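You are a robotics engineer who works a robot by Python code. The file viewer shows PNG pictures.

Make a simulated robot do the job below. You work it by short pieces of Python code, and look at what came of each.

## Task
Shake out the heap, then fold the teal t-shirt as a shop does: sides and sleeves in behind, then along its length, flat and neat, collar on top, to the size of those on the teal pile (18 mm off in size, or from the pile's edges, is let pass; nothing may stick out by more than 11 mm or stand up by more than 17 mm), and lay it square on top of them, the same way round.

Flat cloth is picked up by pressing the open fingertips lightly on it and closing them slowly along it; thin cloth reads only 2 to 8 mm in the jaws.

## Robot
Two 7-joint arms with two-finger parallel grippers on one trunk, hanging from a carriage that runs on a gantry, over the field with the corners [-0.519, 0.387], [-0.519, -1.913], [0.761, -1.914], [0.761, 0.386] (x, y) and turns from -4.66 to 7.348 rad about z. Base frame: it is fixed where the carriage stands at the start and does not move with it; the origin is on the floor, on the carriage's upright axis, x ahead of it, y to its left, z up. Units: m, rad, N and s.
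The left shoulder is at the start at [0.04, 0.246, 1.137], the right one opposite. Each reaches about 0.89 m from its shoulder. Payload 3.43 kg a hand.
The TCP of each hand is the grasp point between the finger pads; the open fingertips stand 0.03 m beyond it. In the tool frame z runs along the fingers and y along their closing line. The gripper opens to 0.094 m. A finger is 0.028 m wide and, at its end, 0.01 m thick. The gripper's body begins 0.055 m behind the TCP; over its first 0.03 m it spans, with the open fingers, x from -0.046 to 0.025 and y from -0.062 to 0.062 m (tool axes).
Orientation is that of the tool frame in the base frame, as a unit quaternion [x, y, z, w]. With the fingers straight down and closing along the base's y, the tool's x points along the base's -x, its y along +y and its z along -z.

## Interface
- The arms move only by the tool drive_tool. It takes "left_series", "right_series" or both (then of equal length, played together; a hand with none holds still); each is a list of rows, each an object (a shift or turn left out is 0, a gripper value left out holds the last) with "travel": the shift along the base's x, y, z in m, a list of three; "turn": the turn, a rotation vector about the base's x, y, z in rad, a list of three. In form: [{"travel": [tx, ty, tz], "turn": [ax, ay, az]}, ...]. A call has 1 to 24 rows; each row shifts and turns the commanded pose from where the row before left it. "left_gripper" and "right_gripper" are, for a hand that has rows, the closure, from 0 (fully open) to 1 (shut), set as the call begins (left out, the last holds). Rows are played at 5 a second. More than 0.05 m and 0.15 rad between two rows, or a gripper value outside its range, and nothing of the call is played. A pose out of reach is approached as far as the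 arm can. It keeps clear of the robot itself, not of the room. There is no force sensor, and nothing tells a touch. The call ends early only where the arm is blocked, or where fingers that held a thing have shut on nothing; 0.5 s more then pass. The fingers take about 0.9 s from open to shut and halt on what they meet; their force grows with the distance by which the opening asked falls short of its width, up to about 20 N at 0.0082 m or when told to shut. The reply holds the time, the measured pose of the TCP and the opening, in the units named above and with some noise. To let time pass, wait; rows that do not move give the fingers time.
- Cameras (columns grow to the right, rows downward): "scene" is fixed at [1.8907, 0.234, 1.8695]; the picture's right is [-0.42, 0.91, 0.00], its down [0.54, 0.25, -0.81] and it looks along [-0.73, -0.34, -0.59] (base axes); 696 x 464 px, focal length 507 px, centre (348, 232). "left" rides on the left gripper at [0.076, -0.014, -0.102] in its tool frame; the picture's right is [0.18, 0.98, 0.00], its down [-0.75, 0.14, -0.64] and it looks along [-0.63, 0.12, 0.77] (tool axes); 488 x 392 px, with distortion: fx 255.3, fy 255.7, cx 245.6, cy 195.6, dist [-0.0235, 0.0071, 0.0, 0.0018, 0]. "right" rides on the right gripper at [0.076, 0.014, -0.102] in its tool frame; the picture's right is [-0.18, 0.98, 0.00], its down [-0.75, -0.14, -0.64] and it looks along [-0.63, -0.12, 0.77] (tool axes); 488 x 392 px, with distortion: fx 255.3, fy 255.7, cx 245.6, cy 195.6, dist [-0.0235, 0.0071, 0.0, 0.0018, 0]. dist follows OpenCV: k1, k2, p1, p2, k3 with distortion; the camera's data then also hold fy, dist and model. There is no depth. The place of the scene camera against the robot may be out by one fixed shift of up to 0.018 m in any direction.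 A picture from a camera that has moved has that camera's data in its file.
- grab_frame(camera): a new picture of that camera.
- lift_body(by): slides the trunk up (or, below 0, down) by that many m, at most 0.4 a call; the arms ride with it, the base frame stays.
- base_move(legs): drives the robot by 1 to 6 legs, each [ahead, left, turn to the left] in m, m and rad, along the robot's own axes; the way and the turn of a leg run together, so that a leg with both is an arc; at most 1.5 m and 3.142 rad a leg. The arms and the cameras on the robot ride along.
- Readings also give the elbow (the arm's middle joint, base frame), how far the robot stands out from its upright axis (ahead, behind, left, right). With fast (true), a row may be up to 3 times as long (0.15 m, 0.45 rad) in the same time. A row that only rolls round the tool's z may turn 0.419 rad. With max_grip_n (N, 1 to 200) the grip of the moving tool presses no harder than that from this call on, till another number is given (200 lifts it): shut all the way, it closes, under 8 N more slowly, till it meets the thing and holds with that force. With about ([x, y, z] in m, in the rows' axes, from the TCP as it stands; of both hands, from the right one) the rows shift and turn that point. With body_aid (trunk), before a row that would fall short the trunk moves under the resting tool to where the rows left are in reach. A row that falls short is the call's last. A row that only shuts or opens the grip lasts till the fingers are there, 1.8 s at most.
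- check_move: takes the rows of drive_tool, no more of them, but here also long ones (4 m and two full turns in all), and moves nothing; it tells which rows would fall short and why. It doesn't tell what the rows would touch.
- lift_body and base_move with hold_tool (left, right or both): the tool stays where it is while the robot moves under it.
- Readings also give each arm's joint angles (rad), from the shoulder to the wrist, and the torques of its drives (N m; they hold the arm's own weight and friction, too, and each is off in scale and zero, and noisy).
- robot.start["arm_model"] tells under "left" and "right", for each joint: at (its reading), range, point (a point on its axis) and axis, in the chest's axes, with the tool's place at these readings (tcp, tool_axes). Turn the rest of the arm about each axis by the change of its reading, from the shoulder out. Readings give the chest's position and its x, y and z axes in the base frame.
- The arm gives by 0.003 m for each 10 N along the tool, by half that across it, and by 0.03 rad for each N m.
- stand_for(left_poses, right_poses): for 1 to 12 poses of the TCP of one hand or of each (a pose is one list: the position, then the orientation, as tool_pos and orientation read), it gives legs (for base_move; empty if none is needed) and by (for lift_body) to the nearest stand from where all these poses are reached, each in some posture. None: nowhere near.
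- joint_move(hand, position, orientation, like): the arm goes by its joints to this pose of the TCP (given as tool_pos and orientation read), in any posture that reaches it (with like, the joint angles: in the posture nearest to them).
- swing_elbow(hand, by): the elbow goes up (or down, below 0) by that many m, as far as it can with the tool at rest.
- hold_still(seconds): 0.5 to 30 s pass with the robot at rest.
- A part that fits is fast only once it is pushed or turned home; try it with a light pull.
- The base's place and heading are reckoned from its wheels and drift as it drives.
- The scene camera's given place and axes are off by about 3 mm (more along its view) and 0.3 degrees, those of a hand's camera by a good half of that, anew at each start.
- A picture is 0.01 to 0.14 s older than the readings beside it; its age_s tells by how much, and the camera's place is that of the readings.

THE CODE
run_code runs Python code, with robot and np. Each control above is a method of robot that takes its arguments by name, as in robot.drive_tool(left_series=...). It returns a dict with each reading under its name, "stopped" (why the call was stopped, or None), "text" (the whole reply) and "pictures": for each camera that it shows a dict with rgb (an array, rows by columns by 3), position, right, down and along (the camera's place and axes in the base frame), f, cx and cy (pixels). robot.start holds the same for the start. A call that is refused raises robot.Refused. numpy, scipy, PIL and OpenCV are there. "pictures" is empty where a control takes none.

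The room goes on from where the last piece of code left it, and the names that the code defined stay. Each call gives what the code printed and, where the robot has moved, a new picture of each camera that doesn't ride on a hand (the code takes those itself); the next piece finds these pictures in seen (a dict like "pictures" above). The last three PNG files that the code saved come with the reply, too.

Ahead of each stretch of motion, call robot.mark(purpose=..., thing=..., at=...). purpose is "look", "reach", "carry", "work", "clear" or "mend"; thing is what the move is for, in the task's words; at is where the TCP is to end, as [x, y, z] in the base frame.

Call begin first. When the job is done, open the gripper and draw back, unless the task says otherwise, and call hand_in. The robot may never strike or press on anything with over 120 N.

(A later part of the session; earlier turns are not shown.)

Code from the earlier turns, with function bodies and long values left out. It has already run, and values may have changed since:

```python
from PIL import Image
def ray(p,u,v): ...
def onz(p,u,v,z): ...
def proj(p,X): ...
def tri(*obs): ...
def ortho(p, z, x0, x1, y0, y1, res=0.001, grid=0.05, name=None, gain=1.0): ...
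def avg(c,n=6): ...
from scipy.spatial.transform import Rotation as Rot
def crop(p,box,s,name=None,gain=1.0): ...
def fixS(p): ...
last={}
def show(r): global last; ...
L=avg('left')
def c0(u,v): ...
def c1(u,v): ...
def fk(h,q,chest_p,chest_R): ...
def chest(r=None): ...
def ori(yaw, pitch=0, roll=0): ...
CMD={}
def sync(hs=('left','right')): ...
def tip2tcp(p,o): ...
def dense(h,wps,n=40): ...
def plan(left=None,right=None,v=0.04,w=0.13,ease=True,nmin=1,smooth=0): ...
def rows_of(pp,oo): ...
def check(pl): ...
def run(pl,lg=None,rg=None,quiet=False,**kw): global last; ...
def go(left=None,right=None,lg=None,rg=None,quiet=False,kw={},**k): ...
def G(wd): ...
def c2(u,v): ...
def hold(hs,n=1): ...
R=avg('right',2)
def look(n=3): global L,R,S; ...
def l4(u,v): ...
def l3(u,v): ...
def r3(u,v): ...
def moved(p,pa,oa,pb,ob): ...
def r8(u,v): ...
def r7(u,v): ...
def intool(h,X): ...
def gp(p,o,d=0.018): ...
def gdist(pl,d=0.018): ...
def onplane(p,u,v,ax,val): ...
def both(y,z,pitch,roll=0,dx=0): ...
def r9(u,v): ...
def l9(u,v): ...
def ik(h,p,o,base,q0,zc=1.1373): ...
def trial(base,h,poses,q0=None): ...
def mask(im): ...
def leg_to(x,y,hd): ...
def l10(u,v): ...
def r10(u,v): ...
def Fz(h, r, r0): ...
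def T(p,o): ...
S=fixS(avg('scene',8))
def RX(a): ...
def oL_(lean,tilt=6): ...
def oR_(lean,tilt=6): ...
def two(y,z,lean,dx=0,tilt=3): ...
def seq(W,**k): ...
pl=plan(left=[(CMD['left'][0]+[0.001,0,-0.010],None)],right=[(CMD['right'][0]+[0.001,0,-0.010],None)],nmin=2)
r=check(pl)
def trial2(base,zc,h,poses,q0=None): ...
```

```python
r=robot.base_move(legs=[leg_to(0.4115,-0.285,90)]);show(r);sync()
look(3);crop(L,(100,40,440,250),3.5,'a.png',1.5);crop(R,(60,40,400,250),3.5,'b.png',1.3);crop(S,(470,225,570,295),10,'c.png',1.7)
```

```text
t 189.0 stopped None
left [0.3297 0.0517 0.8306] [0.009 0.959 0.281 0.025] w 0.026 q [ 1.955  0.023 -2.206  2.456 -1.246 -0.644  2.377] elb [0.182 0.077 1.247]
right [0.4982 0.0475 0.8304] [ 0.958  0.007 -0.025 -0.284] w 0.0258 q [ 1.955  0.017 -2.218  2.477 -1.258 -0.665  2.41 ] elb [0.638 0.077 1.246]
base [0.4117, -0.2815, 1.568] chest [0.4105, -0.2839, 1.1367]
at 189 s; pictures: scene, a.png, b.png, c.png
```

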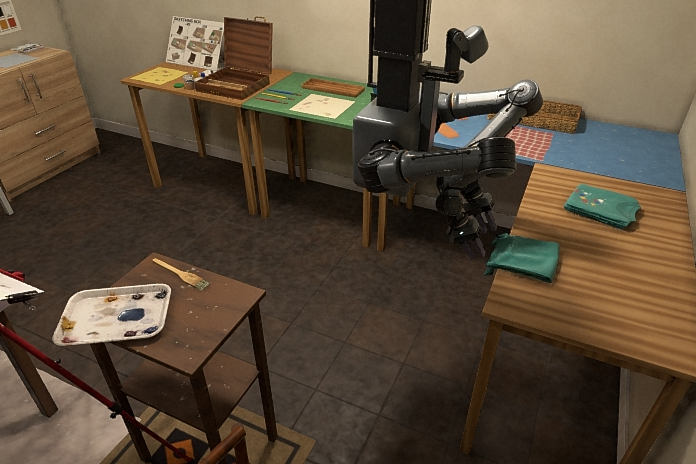

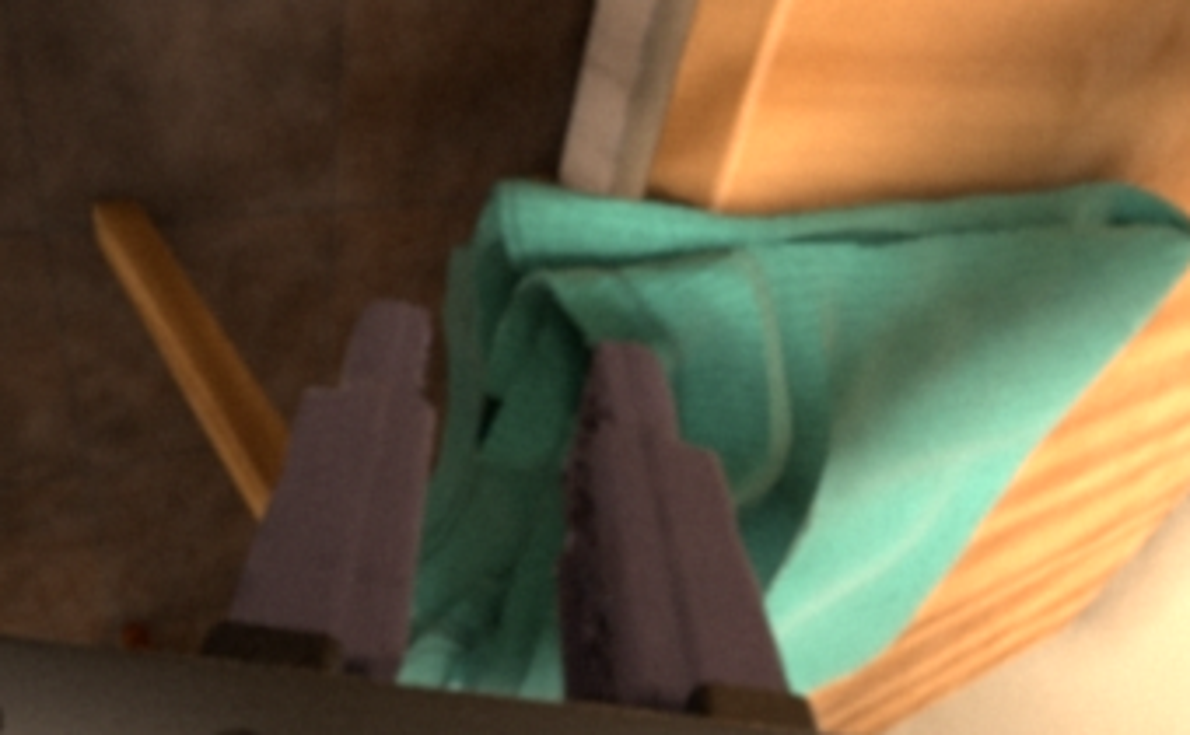

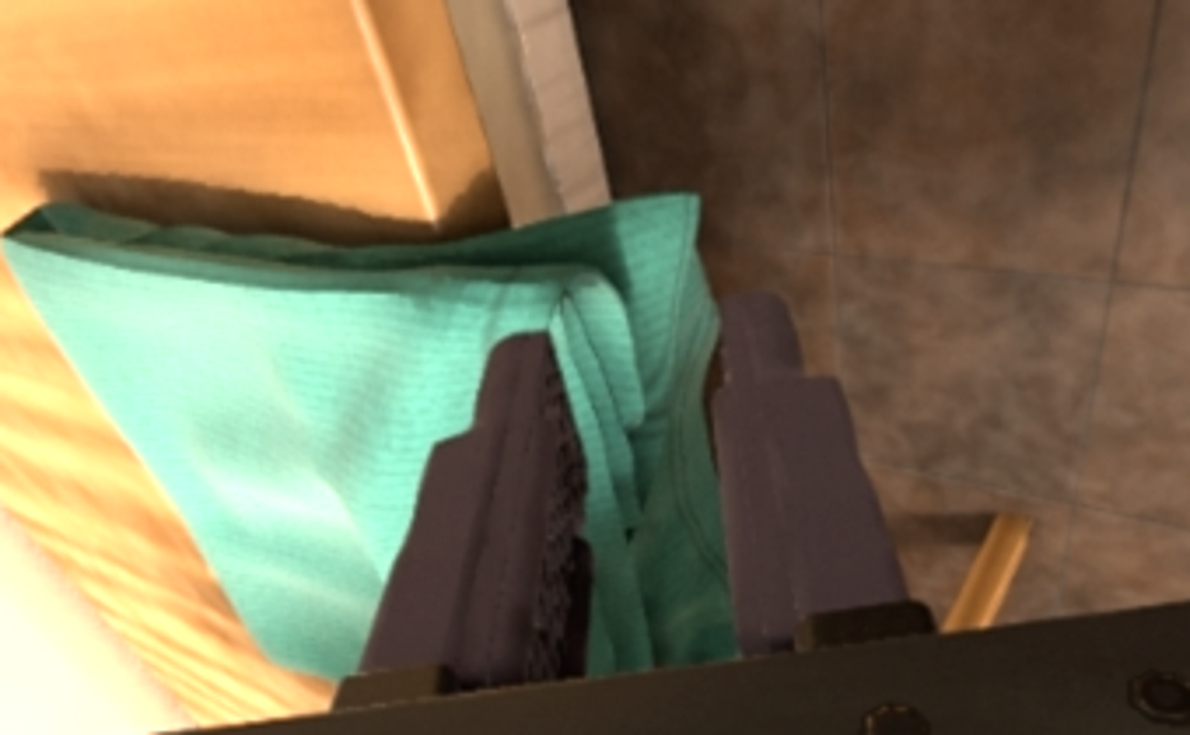

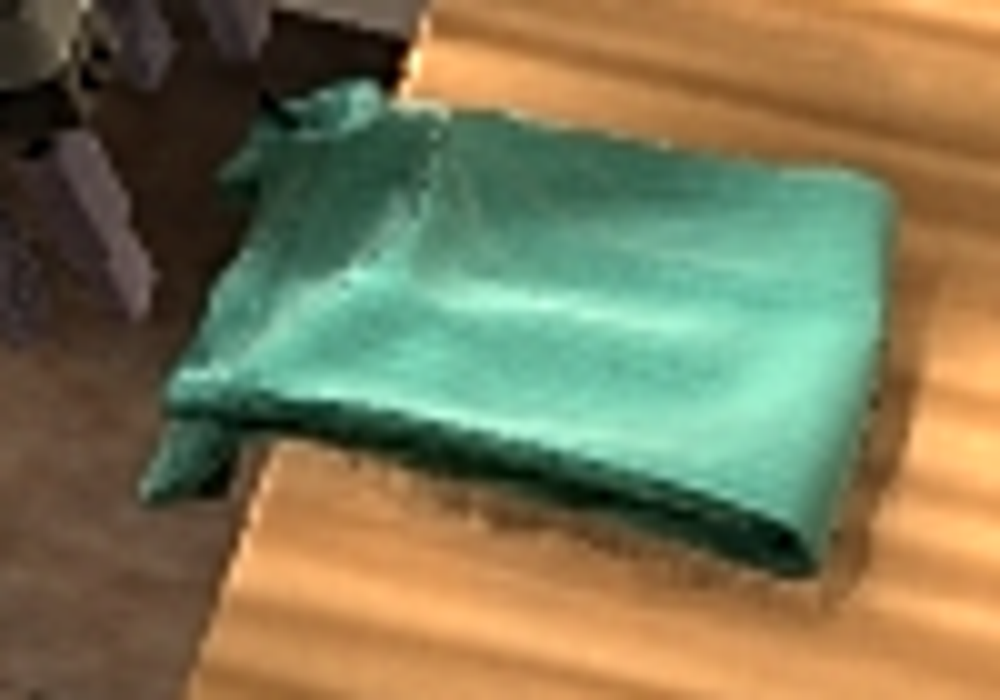

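```python
S17,L17,R17=S,L,R
for yb,zc in((-0.50,1.0),(-0.55,1.0),(-0.55,0.92),(-0.50,0.88)):
    print(yb,zc)
    trial2((0.412,yb,90),zc,'left',[T([0.33,0.0,0.8],oL_(60,3)),T([0.33,0.05,0.76],oL_(90,5)),T([0.33,0.12,0.765],oL_(105,5)),T([0.33,0.12,0.78],oL_(90,5)),T([0.33,0.13,0.85],oL_(60,5)),T([0.33,0.15,0.9],oL_(35,5))])
```

```text
-0.5 1.0
left [ 0.3284 -0.0259  0.815 ] e0.000 [ 2.18  0.1  -2.24  2.33 -1.31 -0.83  2.25] elb [ 0.16 -0.17  1.18]
left [0.3274 0.0201 0.76  ] e0.000 [ 1.61  0.32 -2.2   2.04 -1.07 -1.8   1.65] elb [ 0.08 -0.13  0.99]
left [0.3274 0.0911 0.7573] e0.000 [ 1.65  0.08 -2.46  1.69 -1.01 -1.86  1.89] elb [ 0.16 -0.12  1.  ]
left [0.3274 0.0901 0.78  ] e0.000 [ 1.85  0.09 -2.45  1.88 -1.04 -1.52  1.92] elb [ 0.15 -0.13  1.07]
left [0.3274 0.1041 0.8649] e0.000 [ 2.17  0.37 -2.22  1.98 -0.83 -0.68  1.45] elb [ 0.07 -0.18  1.17]
left [0.3274 0.1329 0.9245] e0.000 [ 2.23  0.33 -2.09  1.6  -0.98  0.06  1.27] elb [ 0.08 -0.19  1.19]
-0.55 1.0
left [ 0.3284 -0.0259  0.815 ] e0.000 [ 2.19  0.18 -2.3   2.19 -1.05 -0.82  1.93] elb [ 0.13 -0.22  1.18]
left [0.3274 0.0201 0.76  ] e0.000 [ 1.77  0.15 -2.41  1.9  -0.98 -1.62  1.81] elb [ 0.14 -0.17  1.04]
left [0.3274 0.0911 0.7573] e0.005 [ 1.6  -0.08 -2.55  1.4  -1.45 -1.71  2.41] elb [ 0.21 -0.17  0.98]
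left [0.3274 0.0901 0.78  ] e0.100 [ 1.9   0.06 -2.55  1.76 -0.62 -1.39  1.6 ] elb [ 0.16 -0.18  1.09]
left [0.3274 0.1041 0.8649] e0.000 [ 2.21  0.27 -2.36  1.81 -0.64 -0.57  1.4 ] elb [ 0.1  -0.23  1.18]
left [0.3274 0.1329 0.9245] e0.000 [ 2.25  0.2  -2.28  1.4  -0.81  0.2   1.25] elb [ 0.12 -0.24  1.2 ]
-0.55 0.92
left [ 0.3284 -0.0259  0.815 ] e0.000 [ 2.31  0.31 -2.14  2.22 -1.13 -0.64  1.84] elb [ 0.09 -0.25  1.13]
left [0.3274 0.0201 0.76  ] e0.000 [ 1.89  0.28 -2.24  2.04 -1.07 -1.54  1.72] elb [ 0.09 -0.19  1.01]
left [0.3274 0.0911 0.7573] e0.000 [ 1.89  0.   -2.55  1.69 -1.02 -1.62  1.99] elb [ 0.18 -0.18  1.  ]
left [0.3274 0.0901 0.78  ] e0.002 [ 2.11  0.16 -2.55  1.89 -0.4  -1.29  1.37] elb [ 0.13 -0.21  1.07]
left [0.3274 0.1041 0.8649] e0.000 [ 2.36  0.28 -2.33  1.8  -0.7  -0.4   1.41] elb [ 0.09 -0.26  1.14]
left [0.3274 0.1329 0.9245] e0.000 [ 2.37  0.16 -2.3   1.3  -0.85  0.38  1.22] elb [ 0.14 -0.26  1.15]
-0.5 0.88
left [ 0.3284 -0.0259  0.815 ] e0.000 [ 2.4   0.33 -2.    2.37 -1.31 -0.52  2.  ] elb [ 0.08 -0.23  1.11]
left [0.3274 0.0201 0.76  ] e0.000 [ 1.69  0.55 -1.88  2.26 -1.01 -1.65  1.27] elb [ 0.01 -0.16  0.91]
left [0.3274 0.0911 0.7573] e0.000 [ 1.92  0.21 -2.34  1.94 -1.01 -1.74  1.74] elb [ 0.12 -0.14  0.97]
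left [0.3274 0.0901 0.78  ] e0.000 [ 2.11  0.25 -2.3   2.06 -0.99 -1.35  1.72] elb [ 0.1  -0.16  1.03]
left [0.3274 0.1041 0.8649] e0.000 [ 2.32  0.44 -2.03  1.94 -1.   -0.45  1.4 ] elb [ 0.05 -0.22  1.09]
left [0.3274 0.1329 0.9245] e0.000 [ 2.34  0.3  -1.96  1.4  -1.18  0.25  1.12] elb [ 0.09 -0.21  1.1 ]
at 189 s; pictures: none, as the robot has not moved
```

```python
robot.mark(purpose='reach',thing='open end of the folded teal t-shirt',at=[0.495,0.02,0.77])
r=robot.base_move(legs=[leg_to(0.4115,-0.50,90)],hold_tool='both');show(r);print(r['text'][-120:])
r=robot.lift_body(by=-0.135,hold_tool='both');show(r);print(r['text'][-120:]);sync()
pl=plan(left=[T([0.331,0.05,0.795],oL_(60,4)),T([0.331,0.048,0.768],oL_(97,4))],right=[T([0.494,0.047,0.795],oR_(60,4)),T([0.494,0.045,0.768],oR_(97,4))],w=0.13)
r=check(pl)
```

```text
t 194.0 stopped None
left [0.3297 0.0545 0.8306] [0.008 0.959 0.281 0.024] w 0.026 q [ 1.909  0.283 -2.26   1.831 -0.824 -0.389  1.461] elb [ 0.092 -0.141  1.229]
right [0.4986 0.0498 0.831 ] [ 0.958  0.007 -0.026 -0.284] w 0.0258 q [ 1.909  0.314 -2.258  1.862 -0.824 -0.415  1.456] elb [ 0.738 -0.142  1.228]
base [0.4087, -0.5006, 1.571] chest [0.4103, -0.4999, 1.1373]
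hest position: [0.4103, -0.4999, 1.1373]
chest axes: [[-0.0006, 1.0, 0.0002], [-1.0, -0.0006, 0.0], [0.0, -0.0002, 1.0]]
t 196.6 stopped None
left [0.3298 0.0541 0.8315] [0.008 0.959 0.281 0.024] w 0.026 q [ 2.162  0.353 -2.126  1.908 -0.991 -0.15   1.497] elb [ 0.072 -0.18   1.172]
right [0.4988 0.0492 0.8317] [ 0.958  0.008 -0.026 -0.284] w 0.0258 q [ 2.166  0.384 -2.124  1.941 -0.995 -0.169  1.497] elb [ 0.759 -0.182  1.171]
base [0.4087, -0.5007, 1.571] chest [0.4104, -0.5003, 1.0032]
hest position: [0.4104, -0.5003, 1.0032]
chest axes: [[-0.0006, 1.0, -0.0001], [-1.0, -0.0006, 0.0], [0.0, 0.0001, 1.0]]
CHECK 10 rows: left hand would fall short: row 7, 8, 9, 10 (row 7: the arm would meet the other arm; short by 0.009 m and 0.122 rad; another posture of the arm reaches the last pose; with body_aid the robot looks for a place from which the rows are in reach)
right hand would fall short: row 7, 8, 9, 10 (row 7: joint 3, 5 at its end (1 is at the shoulder); short by 0.005 m and 0.07 rad; another posture of the arm reaches the last pose; with body_aid the robot looks for a place from which the rows are in reach)
at 197 s; pictures: scene
```

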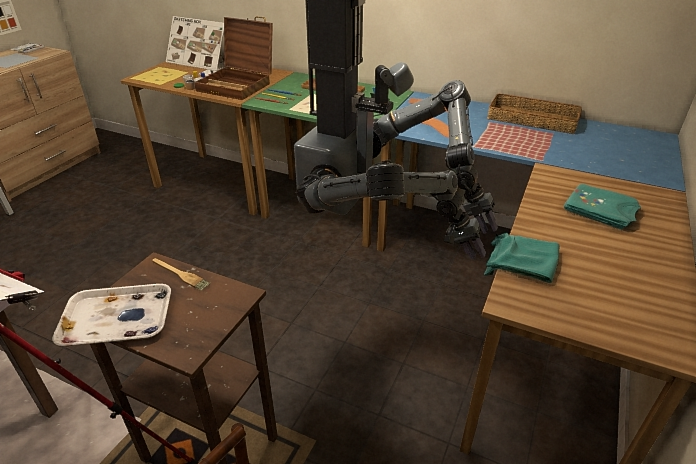

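```python
for tilt in(12,20,28):
    for lean in(90,100):
        pl=plan(left=[T([0.331,0.05,0.795],oL_(55,tilt*0.7)),T([0.331,0.048,0.768],oL_(lean,tilt)),T([0.333,0.12,0.775],oL_(lean,tilt))],right=[T([0.494,0.047,0.795],oR_(55,tilt*0.7)),T([0.494,0.045,0.768],oR_(lean,tilt)),T([0.492,0.12,0.775],oR_(lean,tilt))],w=0.13)
        print(tilt,lean);r=check(pl)
```

```text
12 90
CHECK 11 rows: left hand would fall short: row 10, 11 (row 10: joint 3 at its end (1 is at the shoulder); short by 0.003 m and 0.0 rad; another posture of the arm reaches the last pose; with body_aid the robot looks for a place from which the rows are in reach)
right hand would fall short: row 11 (row 11: joint 3, 5 at its end (1 is at the shoulder); short by 0.018 m and 0.0 rad; another posture of the arm reaches the last pose; with body_aid the robot looks for a place from which the rows are in reach)
12 100
CHECK 13 rows: every row is in reach
20 90
CHECK 11 rows: every row is in reach
20 100
CHECK 13 rows: every row is in reach
28 90
CHECK 12 rows: every row is in reach
28 100
CHECK 13 rows: every row is in reach
at 197 s; pictures: scene
```

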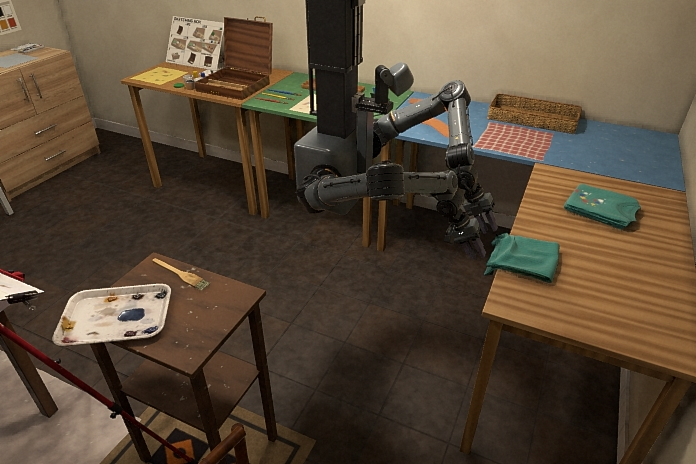

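```python
tilt,lean=20,100
pl=plan(left=[T([0.331,0.048,0.795],oL_(55,14)),T([0.328,0.042,0.765],oL_(lean,tilt))],right=[T([0.494,0.045,0.795],oR_(55,14)),T([0.497,0.040,0.765],oR_(lean,tilt))],w=0.13)
r=check(pl)
if 'every row' in r['text']:
    run(pl,lg=G(0.09),rg=G(0.09))
    look(4);S18,L18,R18=S,L,R
    def up(p,k,g,name):
        Image.fromarray(np.rot90(np.array(crop(p,(40,0,448,270),3,None,g)),k)).save(name)
    up(L,1,1.5,'a.png');up(R,-1,1.3,'b.png');crop(S,(450,215,570,305),8,'c.png',1.7)
```

```text
CHECK 11 rows: every row is in reach
t 199.5 stopped None
left [0.318  0.0145 0.7592] [0.134 0.632 0.755 0.112] w 0.0898 q [ 1.138  0.632 -2.203  1.95   1.456 -0.511 -0.951] elb [-0.015 -0.206  0.864]
right [0.5075 0.0124 0.7585] [-0.633 -0.134  0.11   0.755] w 0.0901 q [ 1.147  0.639 -2.22   1.958  1.47  -0.51  -0.953] elb [ 0.838 -0.206  0.866]
base [0.4087, -0.5007, 1.571] chest [0.4105, -0.5002, 1.0015]
at 200 s; pictures: scene, a.png, b.png, c.png
```

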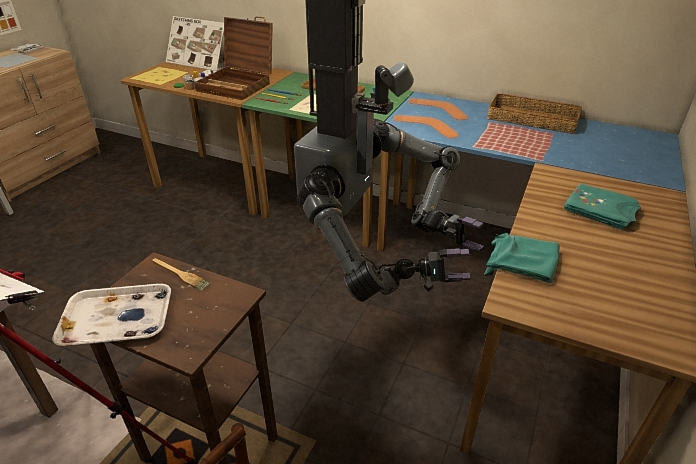

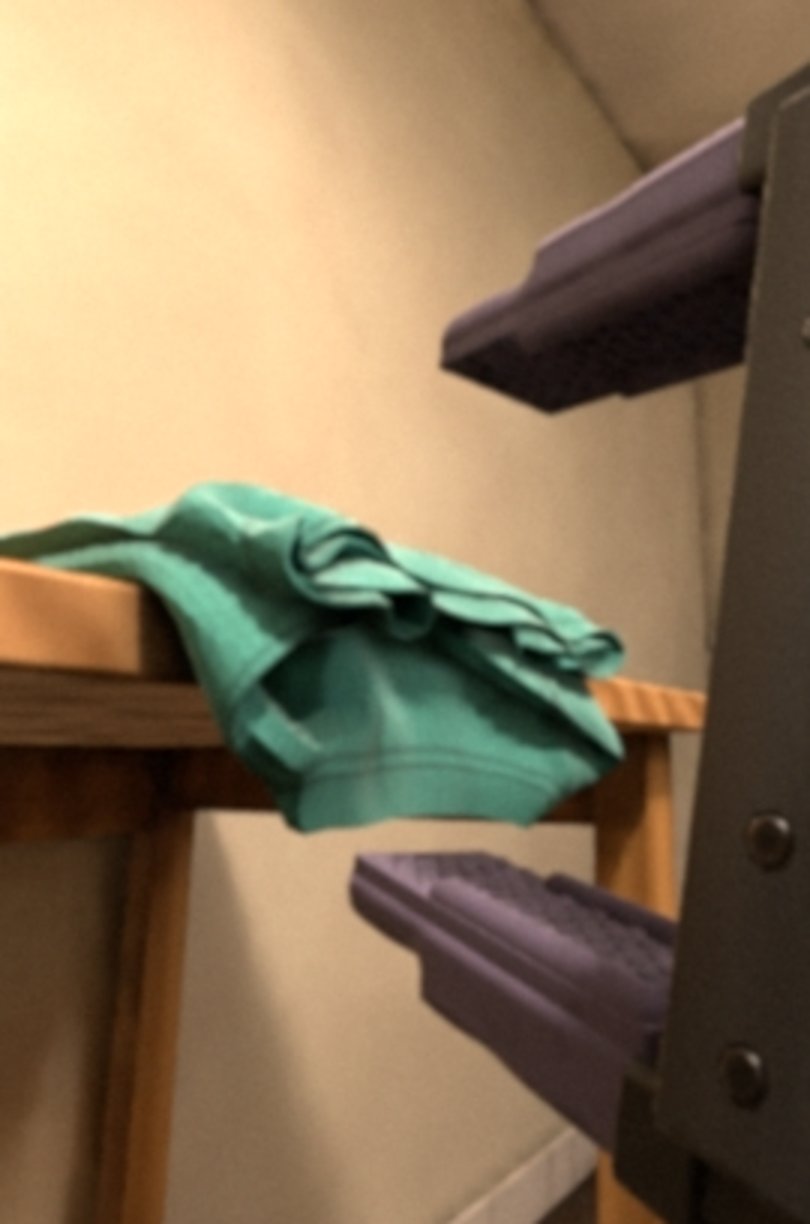

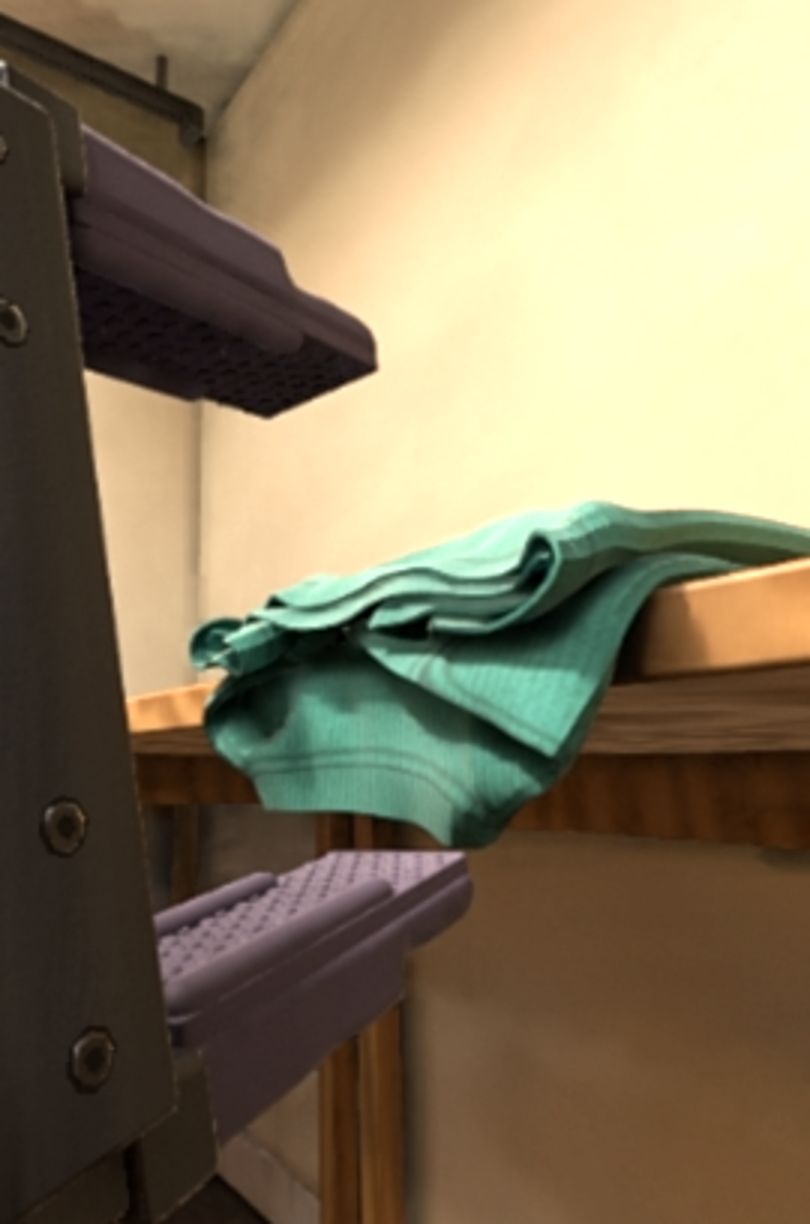

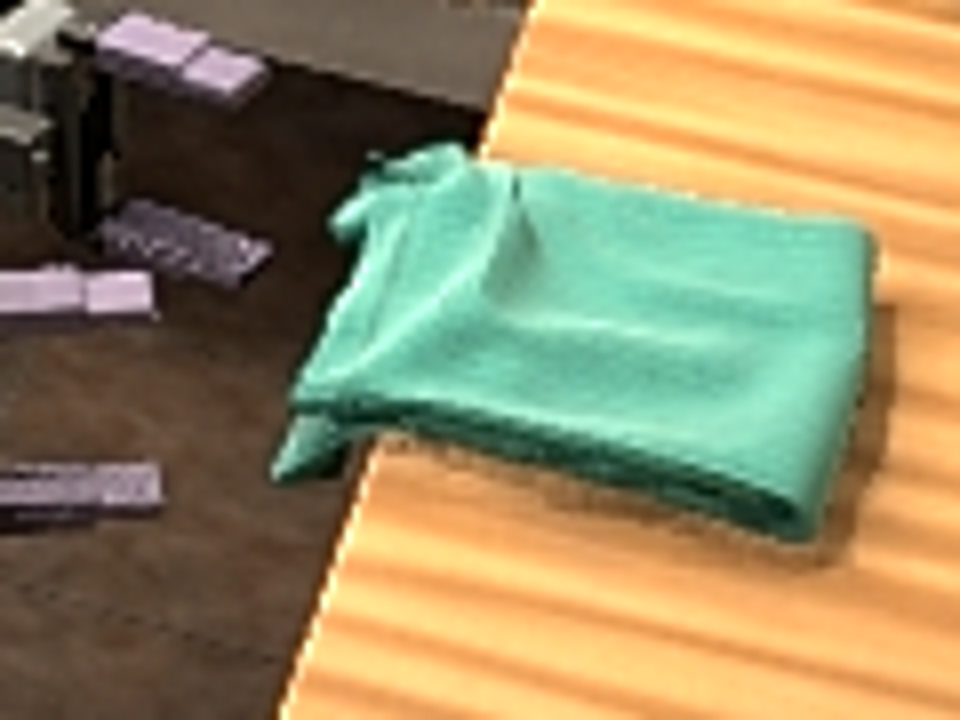

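```python
def lu(x,y,p=None):return (p or L18,40+(1223-y+0.5)/3-0.5,(x+0.5)/3-0.5)
def ru(x,y,p=None):return (p or R18,40+(y+0.5)/3-0.5,(809-x+0.5)/3-0.5)
for n,a,b in(('L neck',(303,830),(266,808)),('R neck',(527,826),(465,850)),('R sh corner',(623,755),(553,757)),('L sh corner',(228,735),(207,712)),('R hem corner top',(612,635),(540,533)),('R hem low',(605,676),(490,632)),('L hem corner',(283,560),(192,645)),('L flap tip',(408,638),(238,672))):
    print(n,tri(lu(*a),ru(*b)))
print('table edge',tri(lu(700,695),ru(650,595)), onplane(*lu(2,560),1,0.133),onplane(*lu(2,665),1,0.133),onplane(*ru(808,560),1,0.133),onplane(*ru(808,662),1,0.133))
print('apron',onplane(*lu(2,745),1,0.133),onplane(*lu(2,840),1,0.17))
```

```text
L neck (array([0.3532, 0.1121, 0.7178]), [0.0015, 0.0015])
R neck (array([0.456 , 0.1115, 0.7112]), [0.0012, 0.0012])
R sh corner (array([0.5005, 0.0934, 0.7361]), [0.0004, 0.0004])
L sh corner (array([0.3231, 0.102 , 0.7488]), [0.0094, 0.0094])
R hem corner top (array([0.4994, 0.0964, 0.7877]), [0.0013, 0.0013])
R hem low (array([0.4851, 0.0931, 0.7671]), [0.0002, 0.0002])
L hem corner (array([0.327 , 0.0926, 0.7827]), [0.0033, 0.0033])
L flap tip (array([0.3674, 0.0911, 0.7681]), [0.0017, 0.0017])
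table edge (array([0.5384, 0.0728, 0.7626]), [0.0004, 0.0004]) [0.2869 0.133  0.7759] [0.2896 0.133  0.7537] [0.538  0.133  0.7787] [0.5352 0.133  0.7568]
apron [0.2916 0.133  0.7371] [0.3105 0.17   0.715 ]
at 200 s; pictures: none, as the robot has not moved
```

```python
def scoop(y,z,lean,w=0.094,tilt=20,xl=0.338,xr=0.482):
    out=[]
    for x,o in((xl,oL_(lean,tilt)),(xr,oR_(lean,tilt))):
        upv=RX(lean).apply([0,1,0])
        out.append(T(np.array([x,y,z])+upv*w/2,o))
    return out
SW=[scoop(0.095,0.705,122),scoop(0.134,0.724,130),scoop(0.133,0.741,130),scoop(0.117,0.756,122),scoop(0.117,0.772,108),scoop(0.118,0.781,94)]
for w in SW:print(w[1][0], 'upper tip',w[1][0]+w[1][1].apply([0,-0.047,0.03]),w[1][0]+w[1][1].apply([0,0.047,0.03]))
pl=seq(SW,v=0.012,w=0.08);r=check(pl)
```

```text
[0.4923 0.0462 0.7299] upper tip [0.482  0.0452 0.7847] [0.482 0.095 0.705]
[0.4923 0.0822 0.7419] upper tip [0.482  0.0736 0.796 ] [0.482 0.134 0.724]
[0.4923 0.0812 0.7589] upper tip [0.482  0.0726 0.813 ] [0.482 0.133 0.741]
[0.4923 0.0682 0.7809] upper tip [0.482  0.0672 0.8357] [0.482 0.117 0.756]
[0.4923 0.0757 0.808 ] upper tip [0.482  0.088  0.8614] [0.482 0.117 0.772]
[0.4923 0.0866 0.8259] upper tip [0.482  0.1114 0.8748] [0.482 0.118 0.781]
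CHECK 19 rows: every row is in reach
at 200 s; pictures: scene
```

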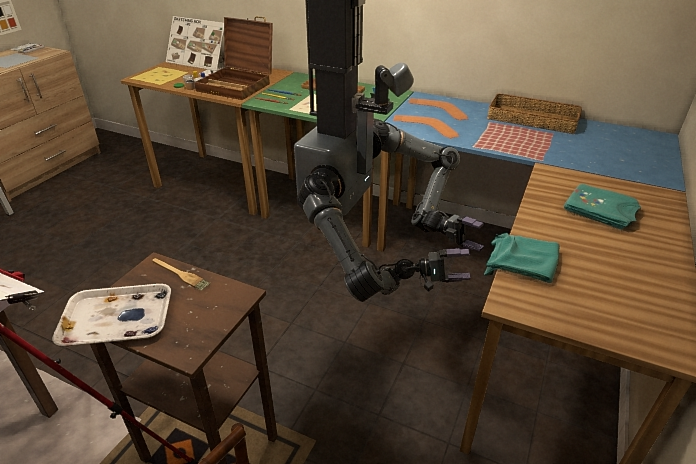

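```python
robot.mark(purpose='reach',thing='open end of the folded teal t-shirt',at=list(SW[-1][1][0]))
pl=seq([scoop(0.093,0.703,122),scoop(0.131,0.722,130),scoop(0.131,0.740,130)],v=0.015,w=0.08,smooth=5)
r=check(pl)
if 'every row' in r['text']:
    run(pl,lg=0.0,rg=0.0)
    look(3);up(L,1,1.5,'a.png');up(R,-1,1.3,'b.png');crop(S,(450,215,570,305),8,'c.png',1.5)
```

```text
CHECK 10 rows: every row is in reach
t 201.9 stopped None
left [0.3273 0.0799 0.7571] [0.159 0.417 0.892 0.076] w 0.0937 q [ 0.728  0.447 -1.613  1.326  1.318  0.19  -0.899] elb [ 0.046 -0.249  0.764]
right [0.4916 0.0788 0.7569] [-0.417 -0.158  0.074  0.892] w 0.094 q [ 0.693  0.449 -1.559  1.344  1.281  0.22  -0.927] elb [ 0.775 -0.256  0.758]
base [0.4087, -0.5007, 1.571] chest [0.4104, -0.5003, 1.0026]
at 202 s; pictures: scene, a.png, b.png, c.png
```

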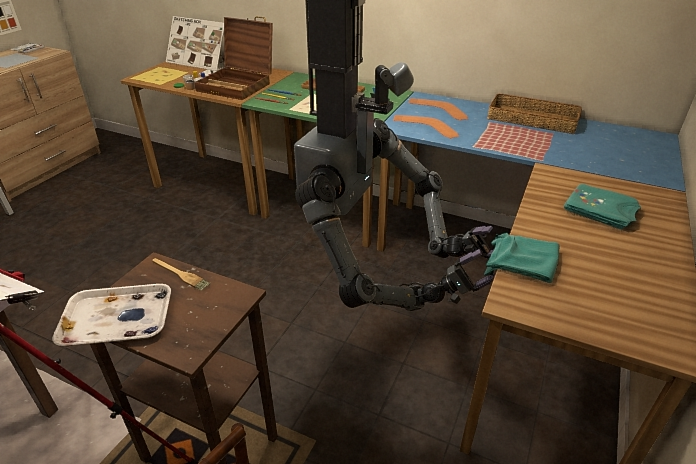

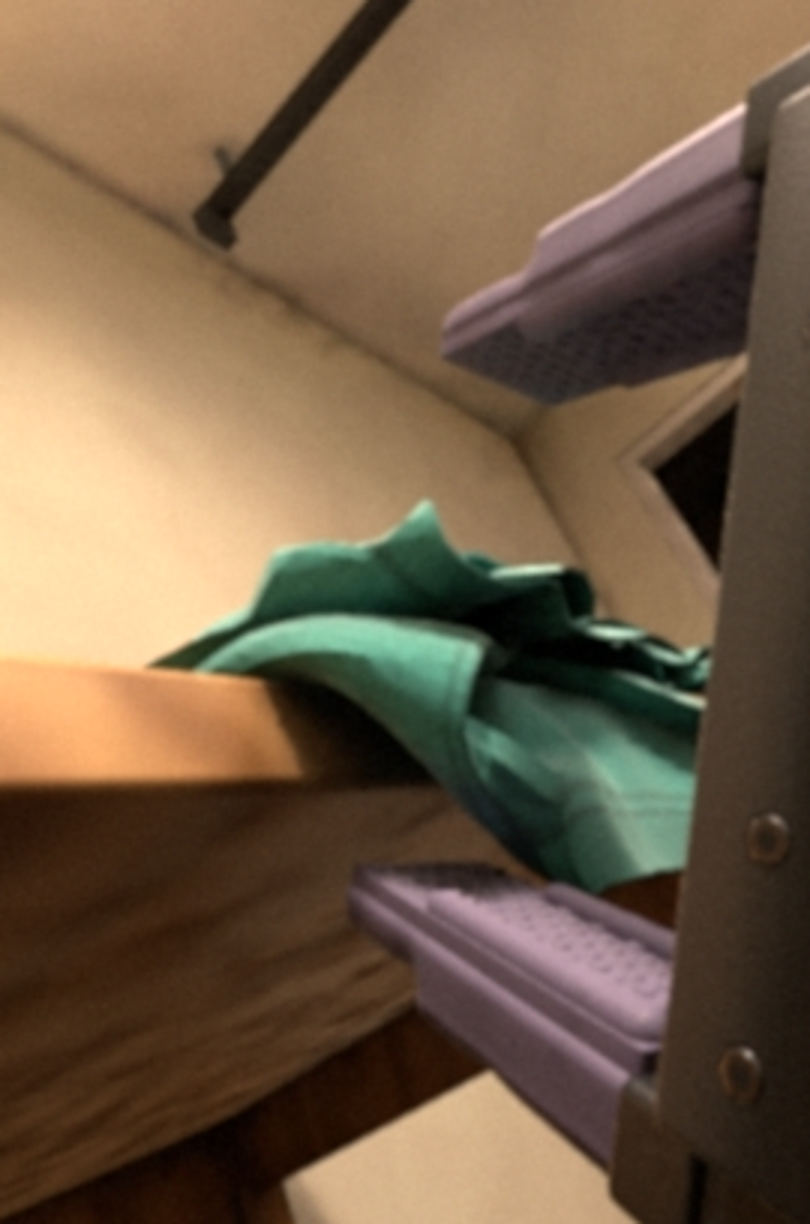

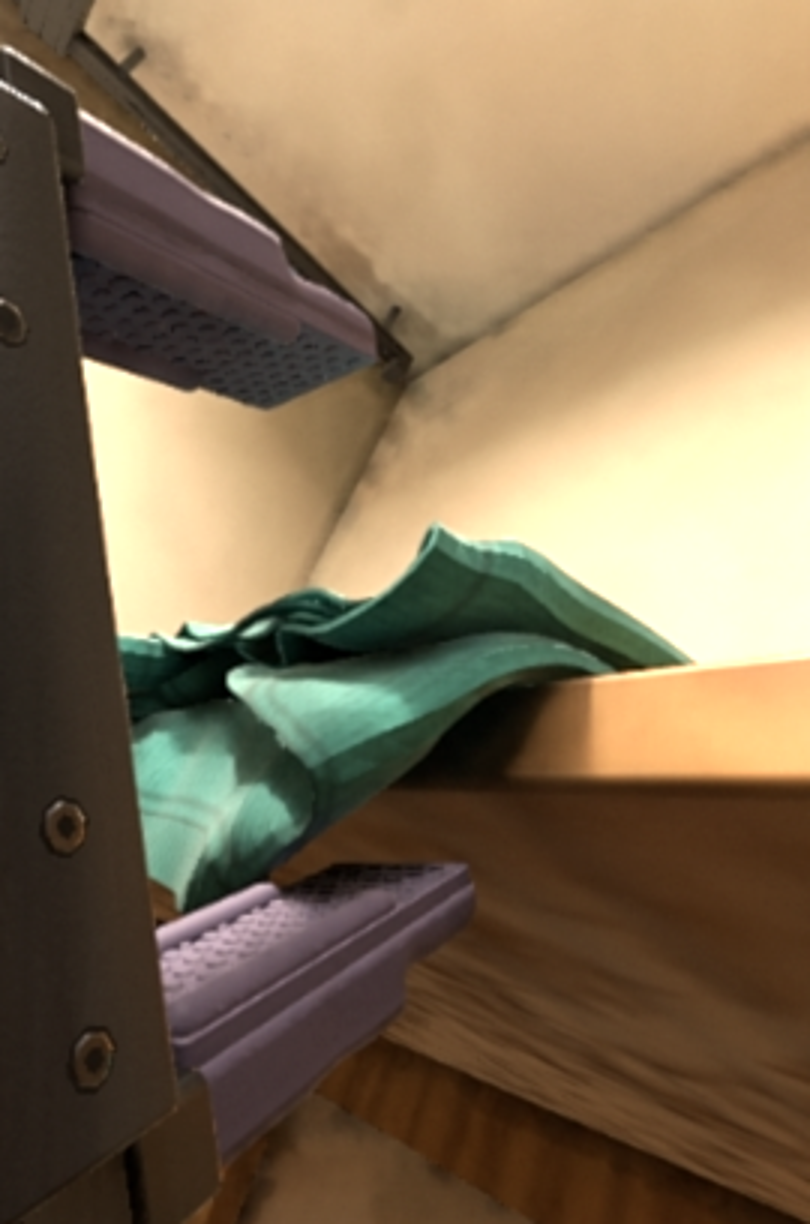

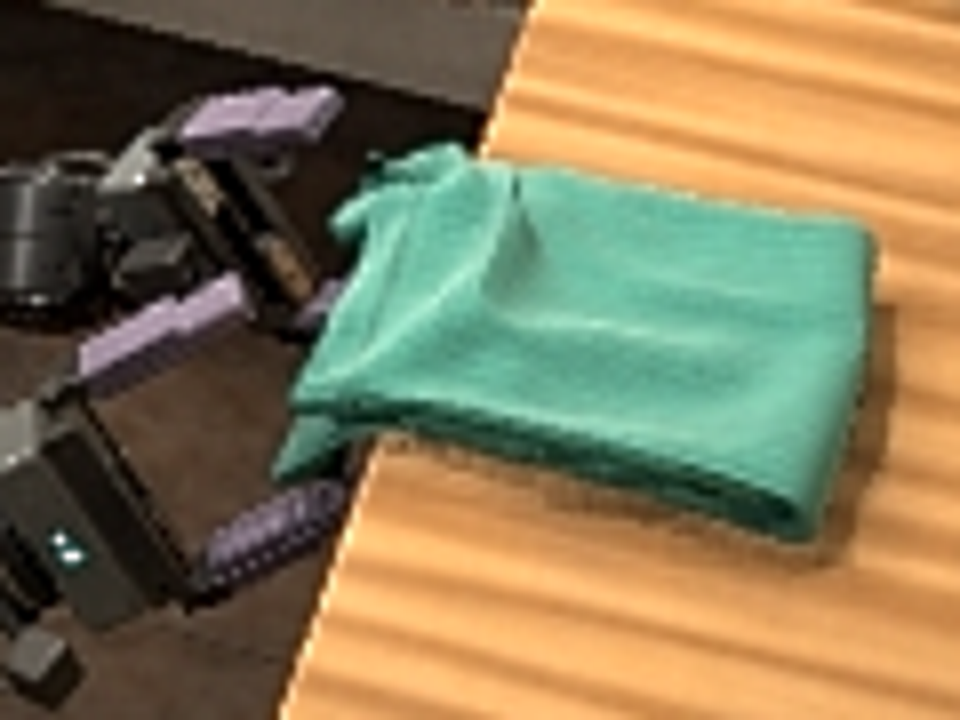

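```python
pl=seq([scoop(0.119,0.749,127),scoop(0.114,0.760,119),scoop(0.115,0.773,107),scoop(0.117,0.781,96)],v=0.010,w=0.06,smooth=5)
r=check(pl)
if 'every row' in r['text']:
    run(pl)
    look(3);up(L,1,1.5,'a.png');up(R,-1,1.3,'b.png');crop(S,(450,215,570,305),8,'c.png',1.5)
```

```text
CHECK 12 rows: every row is in reach
t 205.0 stopped None
left [0.3275 0.0838 0.8239] [0.128 0.659 0.732 0.117] w 0.0937 q [ 0.85   0.737 -1.464  1.977  0.801 -0.546 -0.89 ] elb [-0.041 -0.254  0.826]
right [0.492 0.084 0.824] [-0.658 -0.126  0.115  0.733] w 0.094 q [ 0.82   0.728 -1.429  1.977  0.794 -0.541 -0.911] elb [ 0.859 -0.257  0.819]
base [0.4087, -0.5007, 1.571] chest [0.4104, -0.5002, 1.0024]
at 205 s; pictures: scene, a.png, b.png, c.png
```

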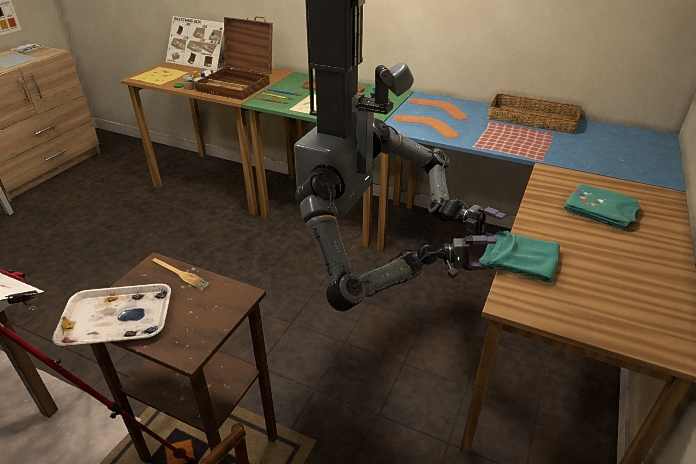

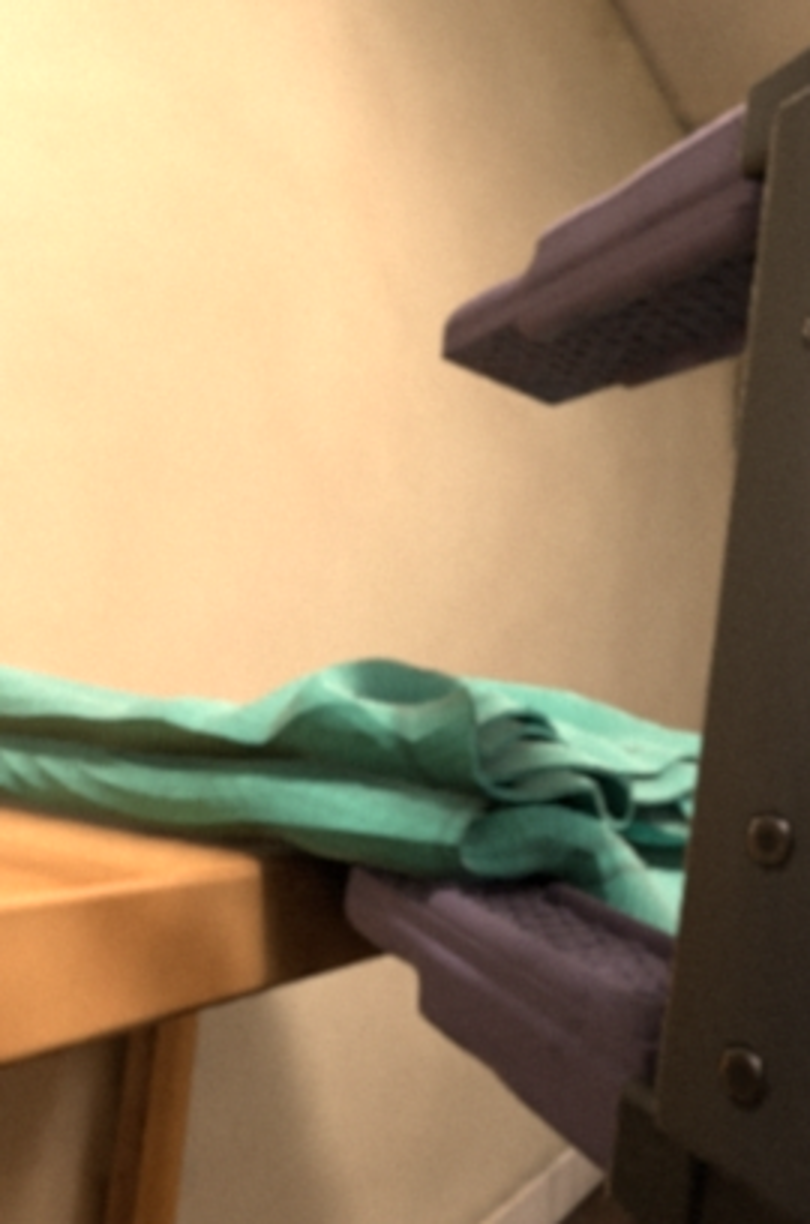

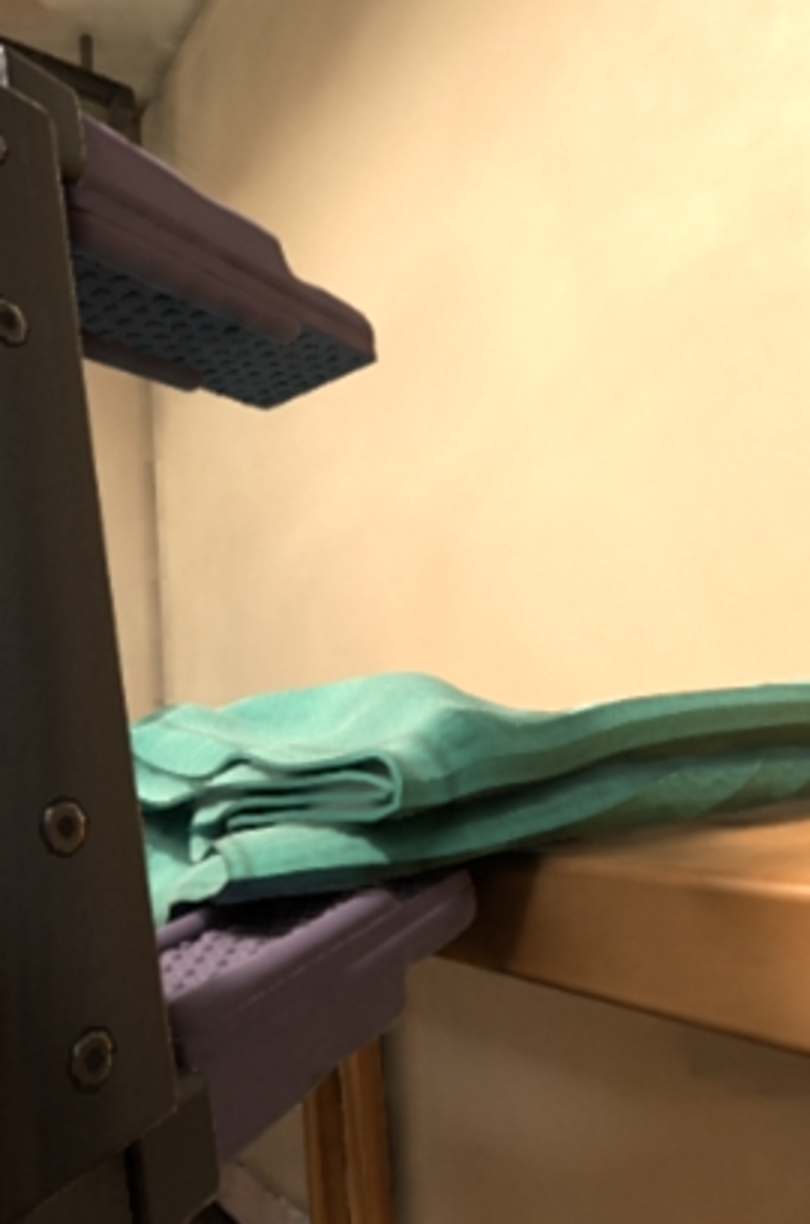

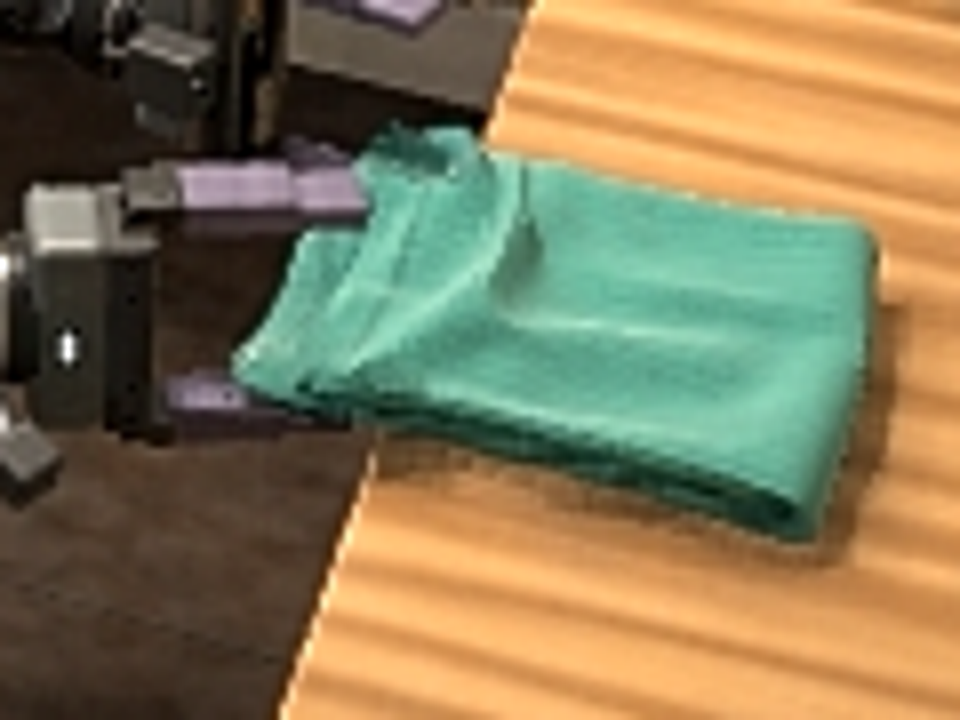

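```python
S19,L19,R19=S,L,R
for n,f,p,uv,xs in(('R hem corner',ru,R,(398,800),(0.498,0.503)),('R sh corner',ru,R,(222,890),(0.498,0.503)),('L hem corner',lu,L,(476,775),(0.320,0.327)),('L sh corner',lu,L,(463,858),(0.316,0.322)),('L hump',lu,L,(380,660),(0.325,0.335)),('L lower tip',lu,L,(355,868),(0.325,)),('R lower tip',ru,R,(465,868),(0.495,))):
    print(n,[onplane(*f(*uv,p),0,x) for x in xs])
print(tri(ru(398,800,R),(S,450+305/8-0.44,215+388/8-0.44)),tri(ru(222,890,R),(S,450+237/8-0.44,215+372/8-0.44)))
```

```text
R hem corner [array([0.498 , 0.1058, 0.7918]), array([0.503 , 0.1013, 0.7923])]
R sh corner [array([0.498 , 0.0713, 0.7818]), array([0.503 , 0.0685, 0.7827])]
L hem corner [array([0.32  , 0.0914, 0.7948]), array([0.327 , 0.0967, 0.7943])]
L sh corner [array([0.316 , 0.0897, 0.7827]), array([0.322 , 0.0943, 0.7815])]
L hump [array([0.325 , 0.1193, 0.8137]), array([0.335 , 0.1292, 0.8149])]
L lower tip [array([0.325 , 0.1206, 0.7764])]
R lower tip [array([0.495 , 0.1229, 0.7786])]
(array([0.5026, 0.1004, 0.7933]), [0.0014, 0.0014]) (array([0.4929, 0.0718, 0.7829]), [0.0028, 0.0028])
at 205 s; pictures: none, as the robot has not moved
```

```python
robot.mark(purpose='work',thing='folded teal t-shirt: clamp all its layers',at=[0.492,0.095,0.794])
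def rowsto(W,n,extra=0):
    pl=seq([W],nmin=n,ease=False,v=0.05,w=0.15)
    return {h:(np.vstack([pp]+[pp[-1:]]*extra),Rot.concatenate([oo]+[oo[-1]]*extra)) for h,(pp,oo) in pl.items()}
run(rowsto(scoop(0.1225,0.785,93,w=0.05),2),lg=G(0.05),rg=G(0.05),quiet=True)
run(rowsto(scoop(0.1235,0.790,90,w=0.010),2,4),lg=1.0,rg=1.0)
look(3);up(L,1,1.5,'a.png');up(R,-1,1.3,'b.png');crop(S,(450,215,570,305),8,'c.png',1.5)
```

```text
t 207.5 stopped None
left [0.3274 0.0953 0.7937] [0.121 0.697 0.696 0.125] w 0.0088 q [ 0.86   0.735 -1.468  1.93   0.698 -0.592 -0.766] elb [-0.04  -0.252  0.828]
right [0.4919 0.0951 0.7943] [ 0.697  0.119 -0.123 -0.696] w 0.0092 q [ 0.815  0.724 -1.412  1.934  0.684 -0.588 -0.798] elb [ 0.858 -0.257  0.819]
base [0.4087, -0.5007, 1.571] chest [0.4104, -0.5002, 1.003]
at 208 s; pictures: scene, a.png, b.png, c.png
```

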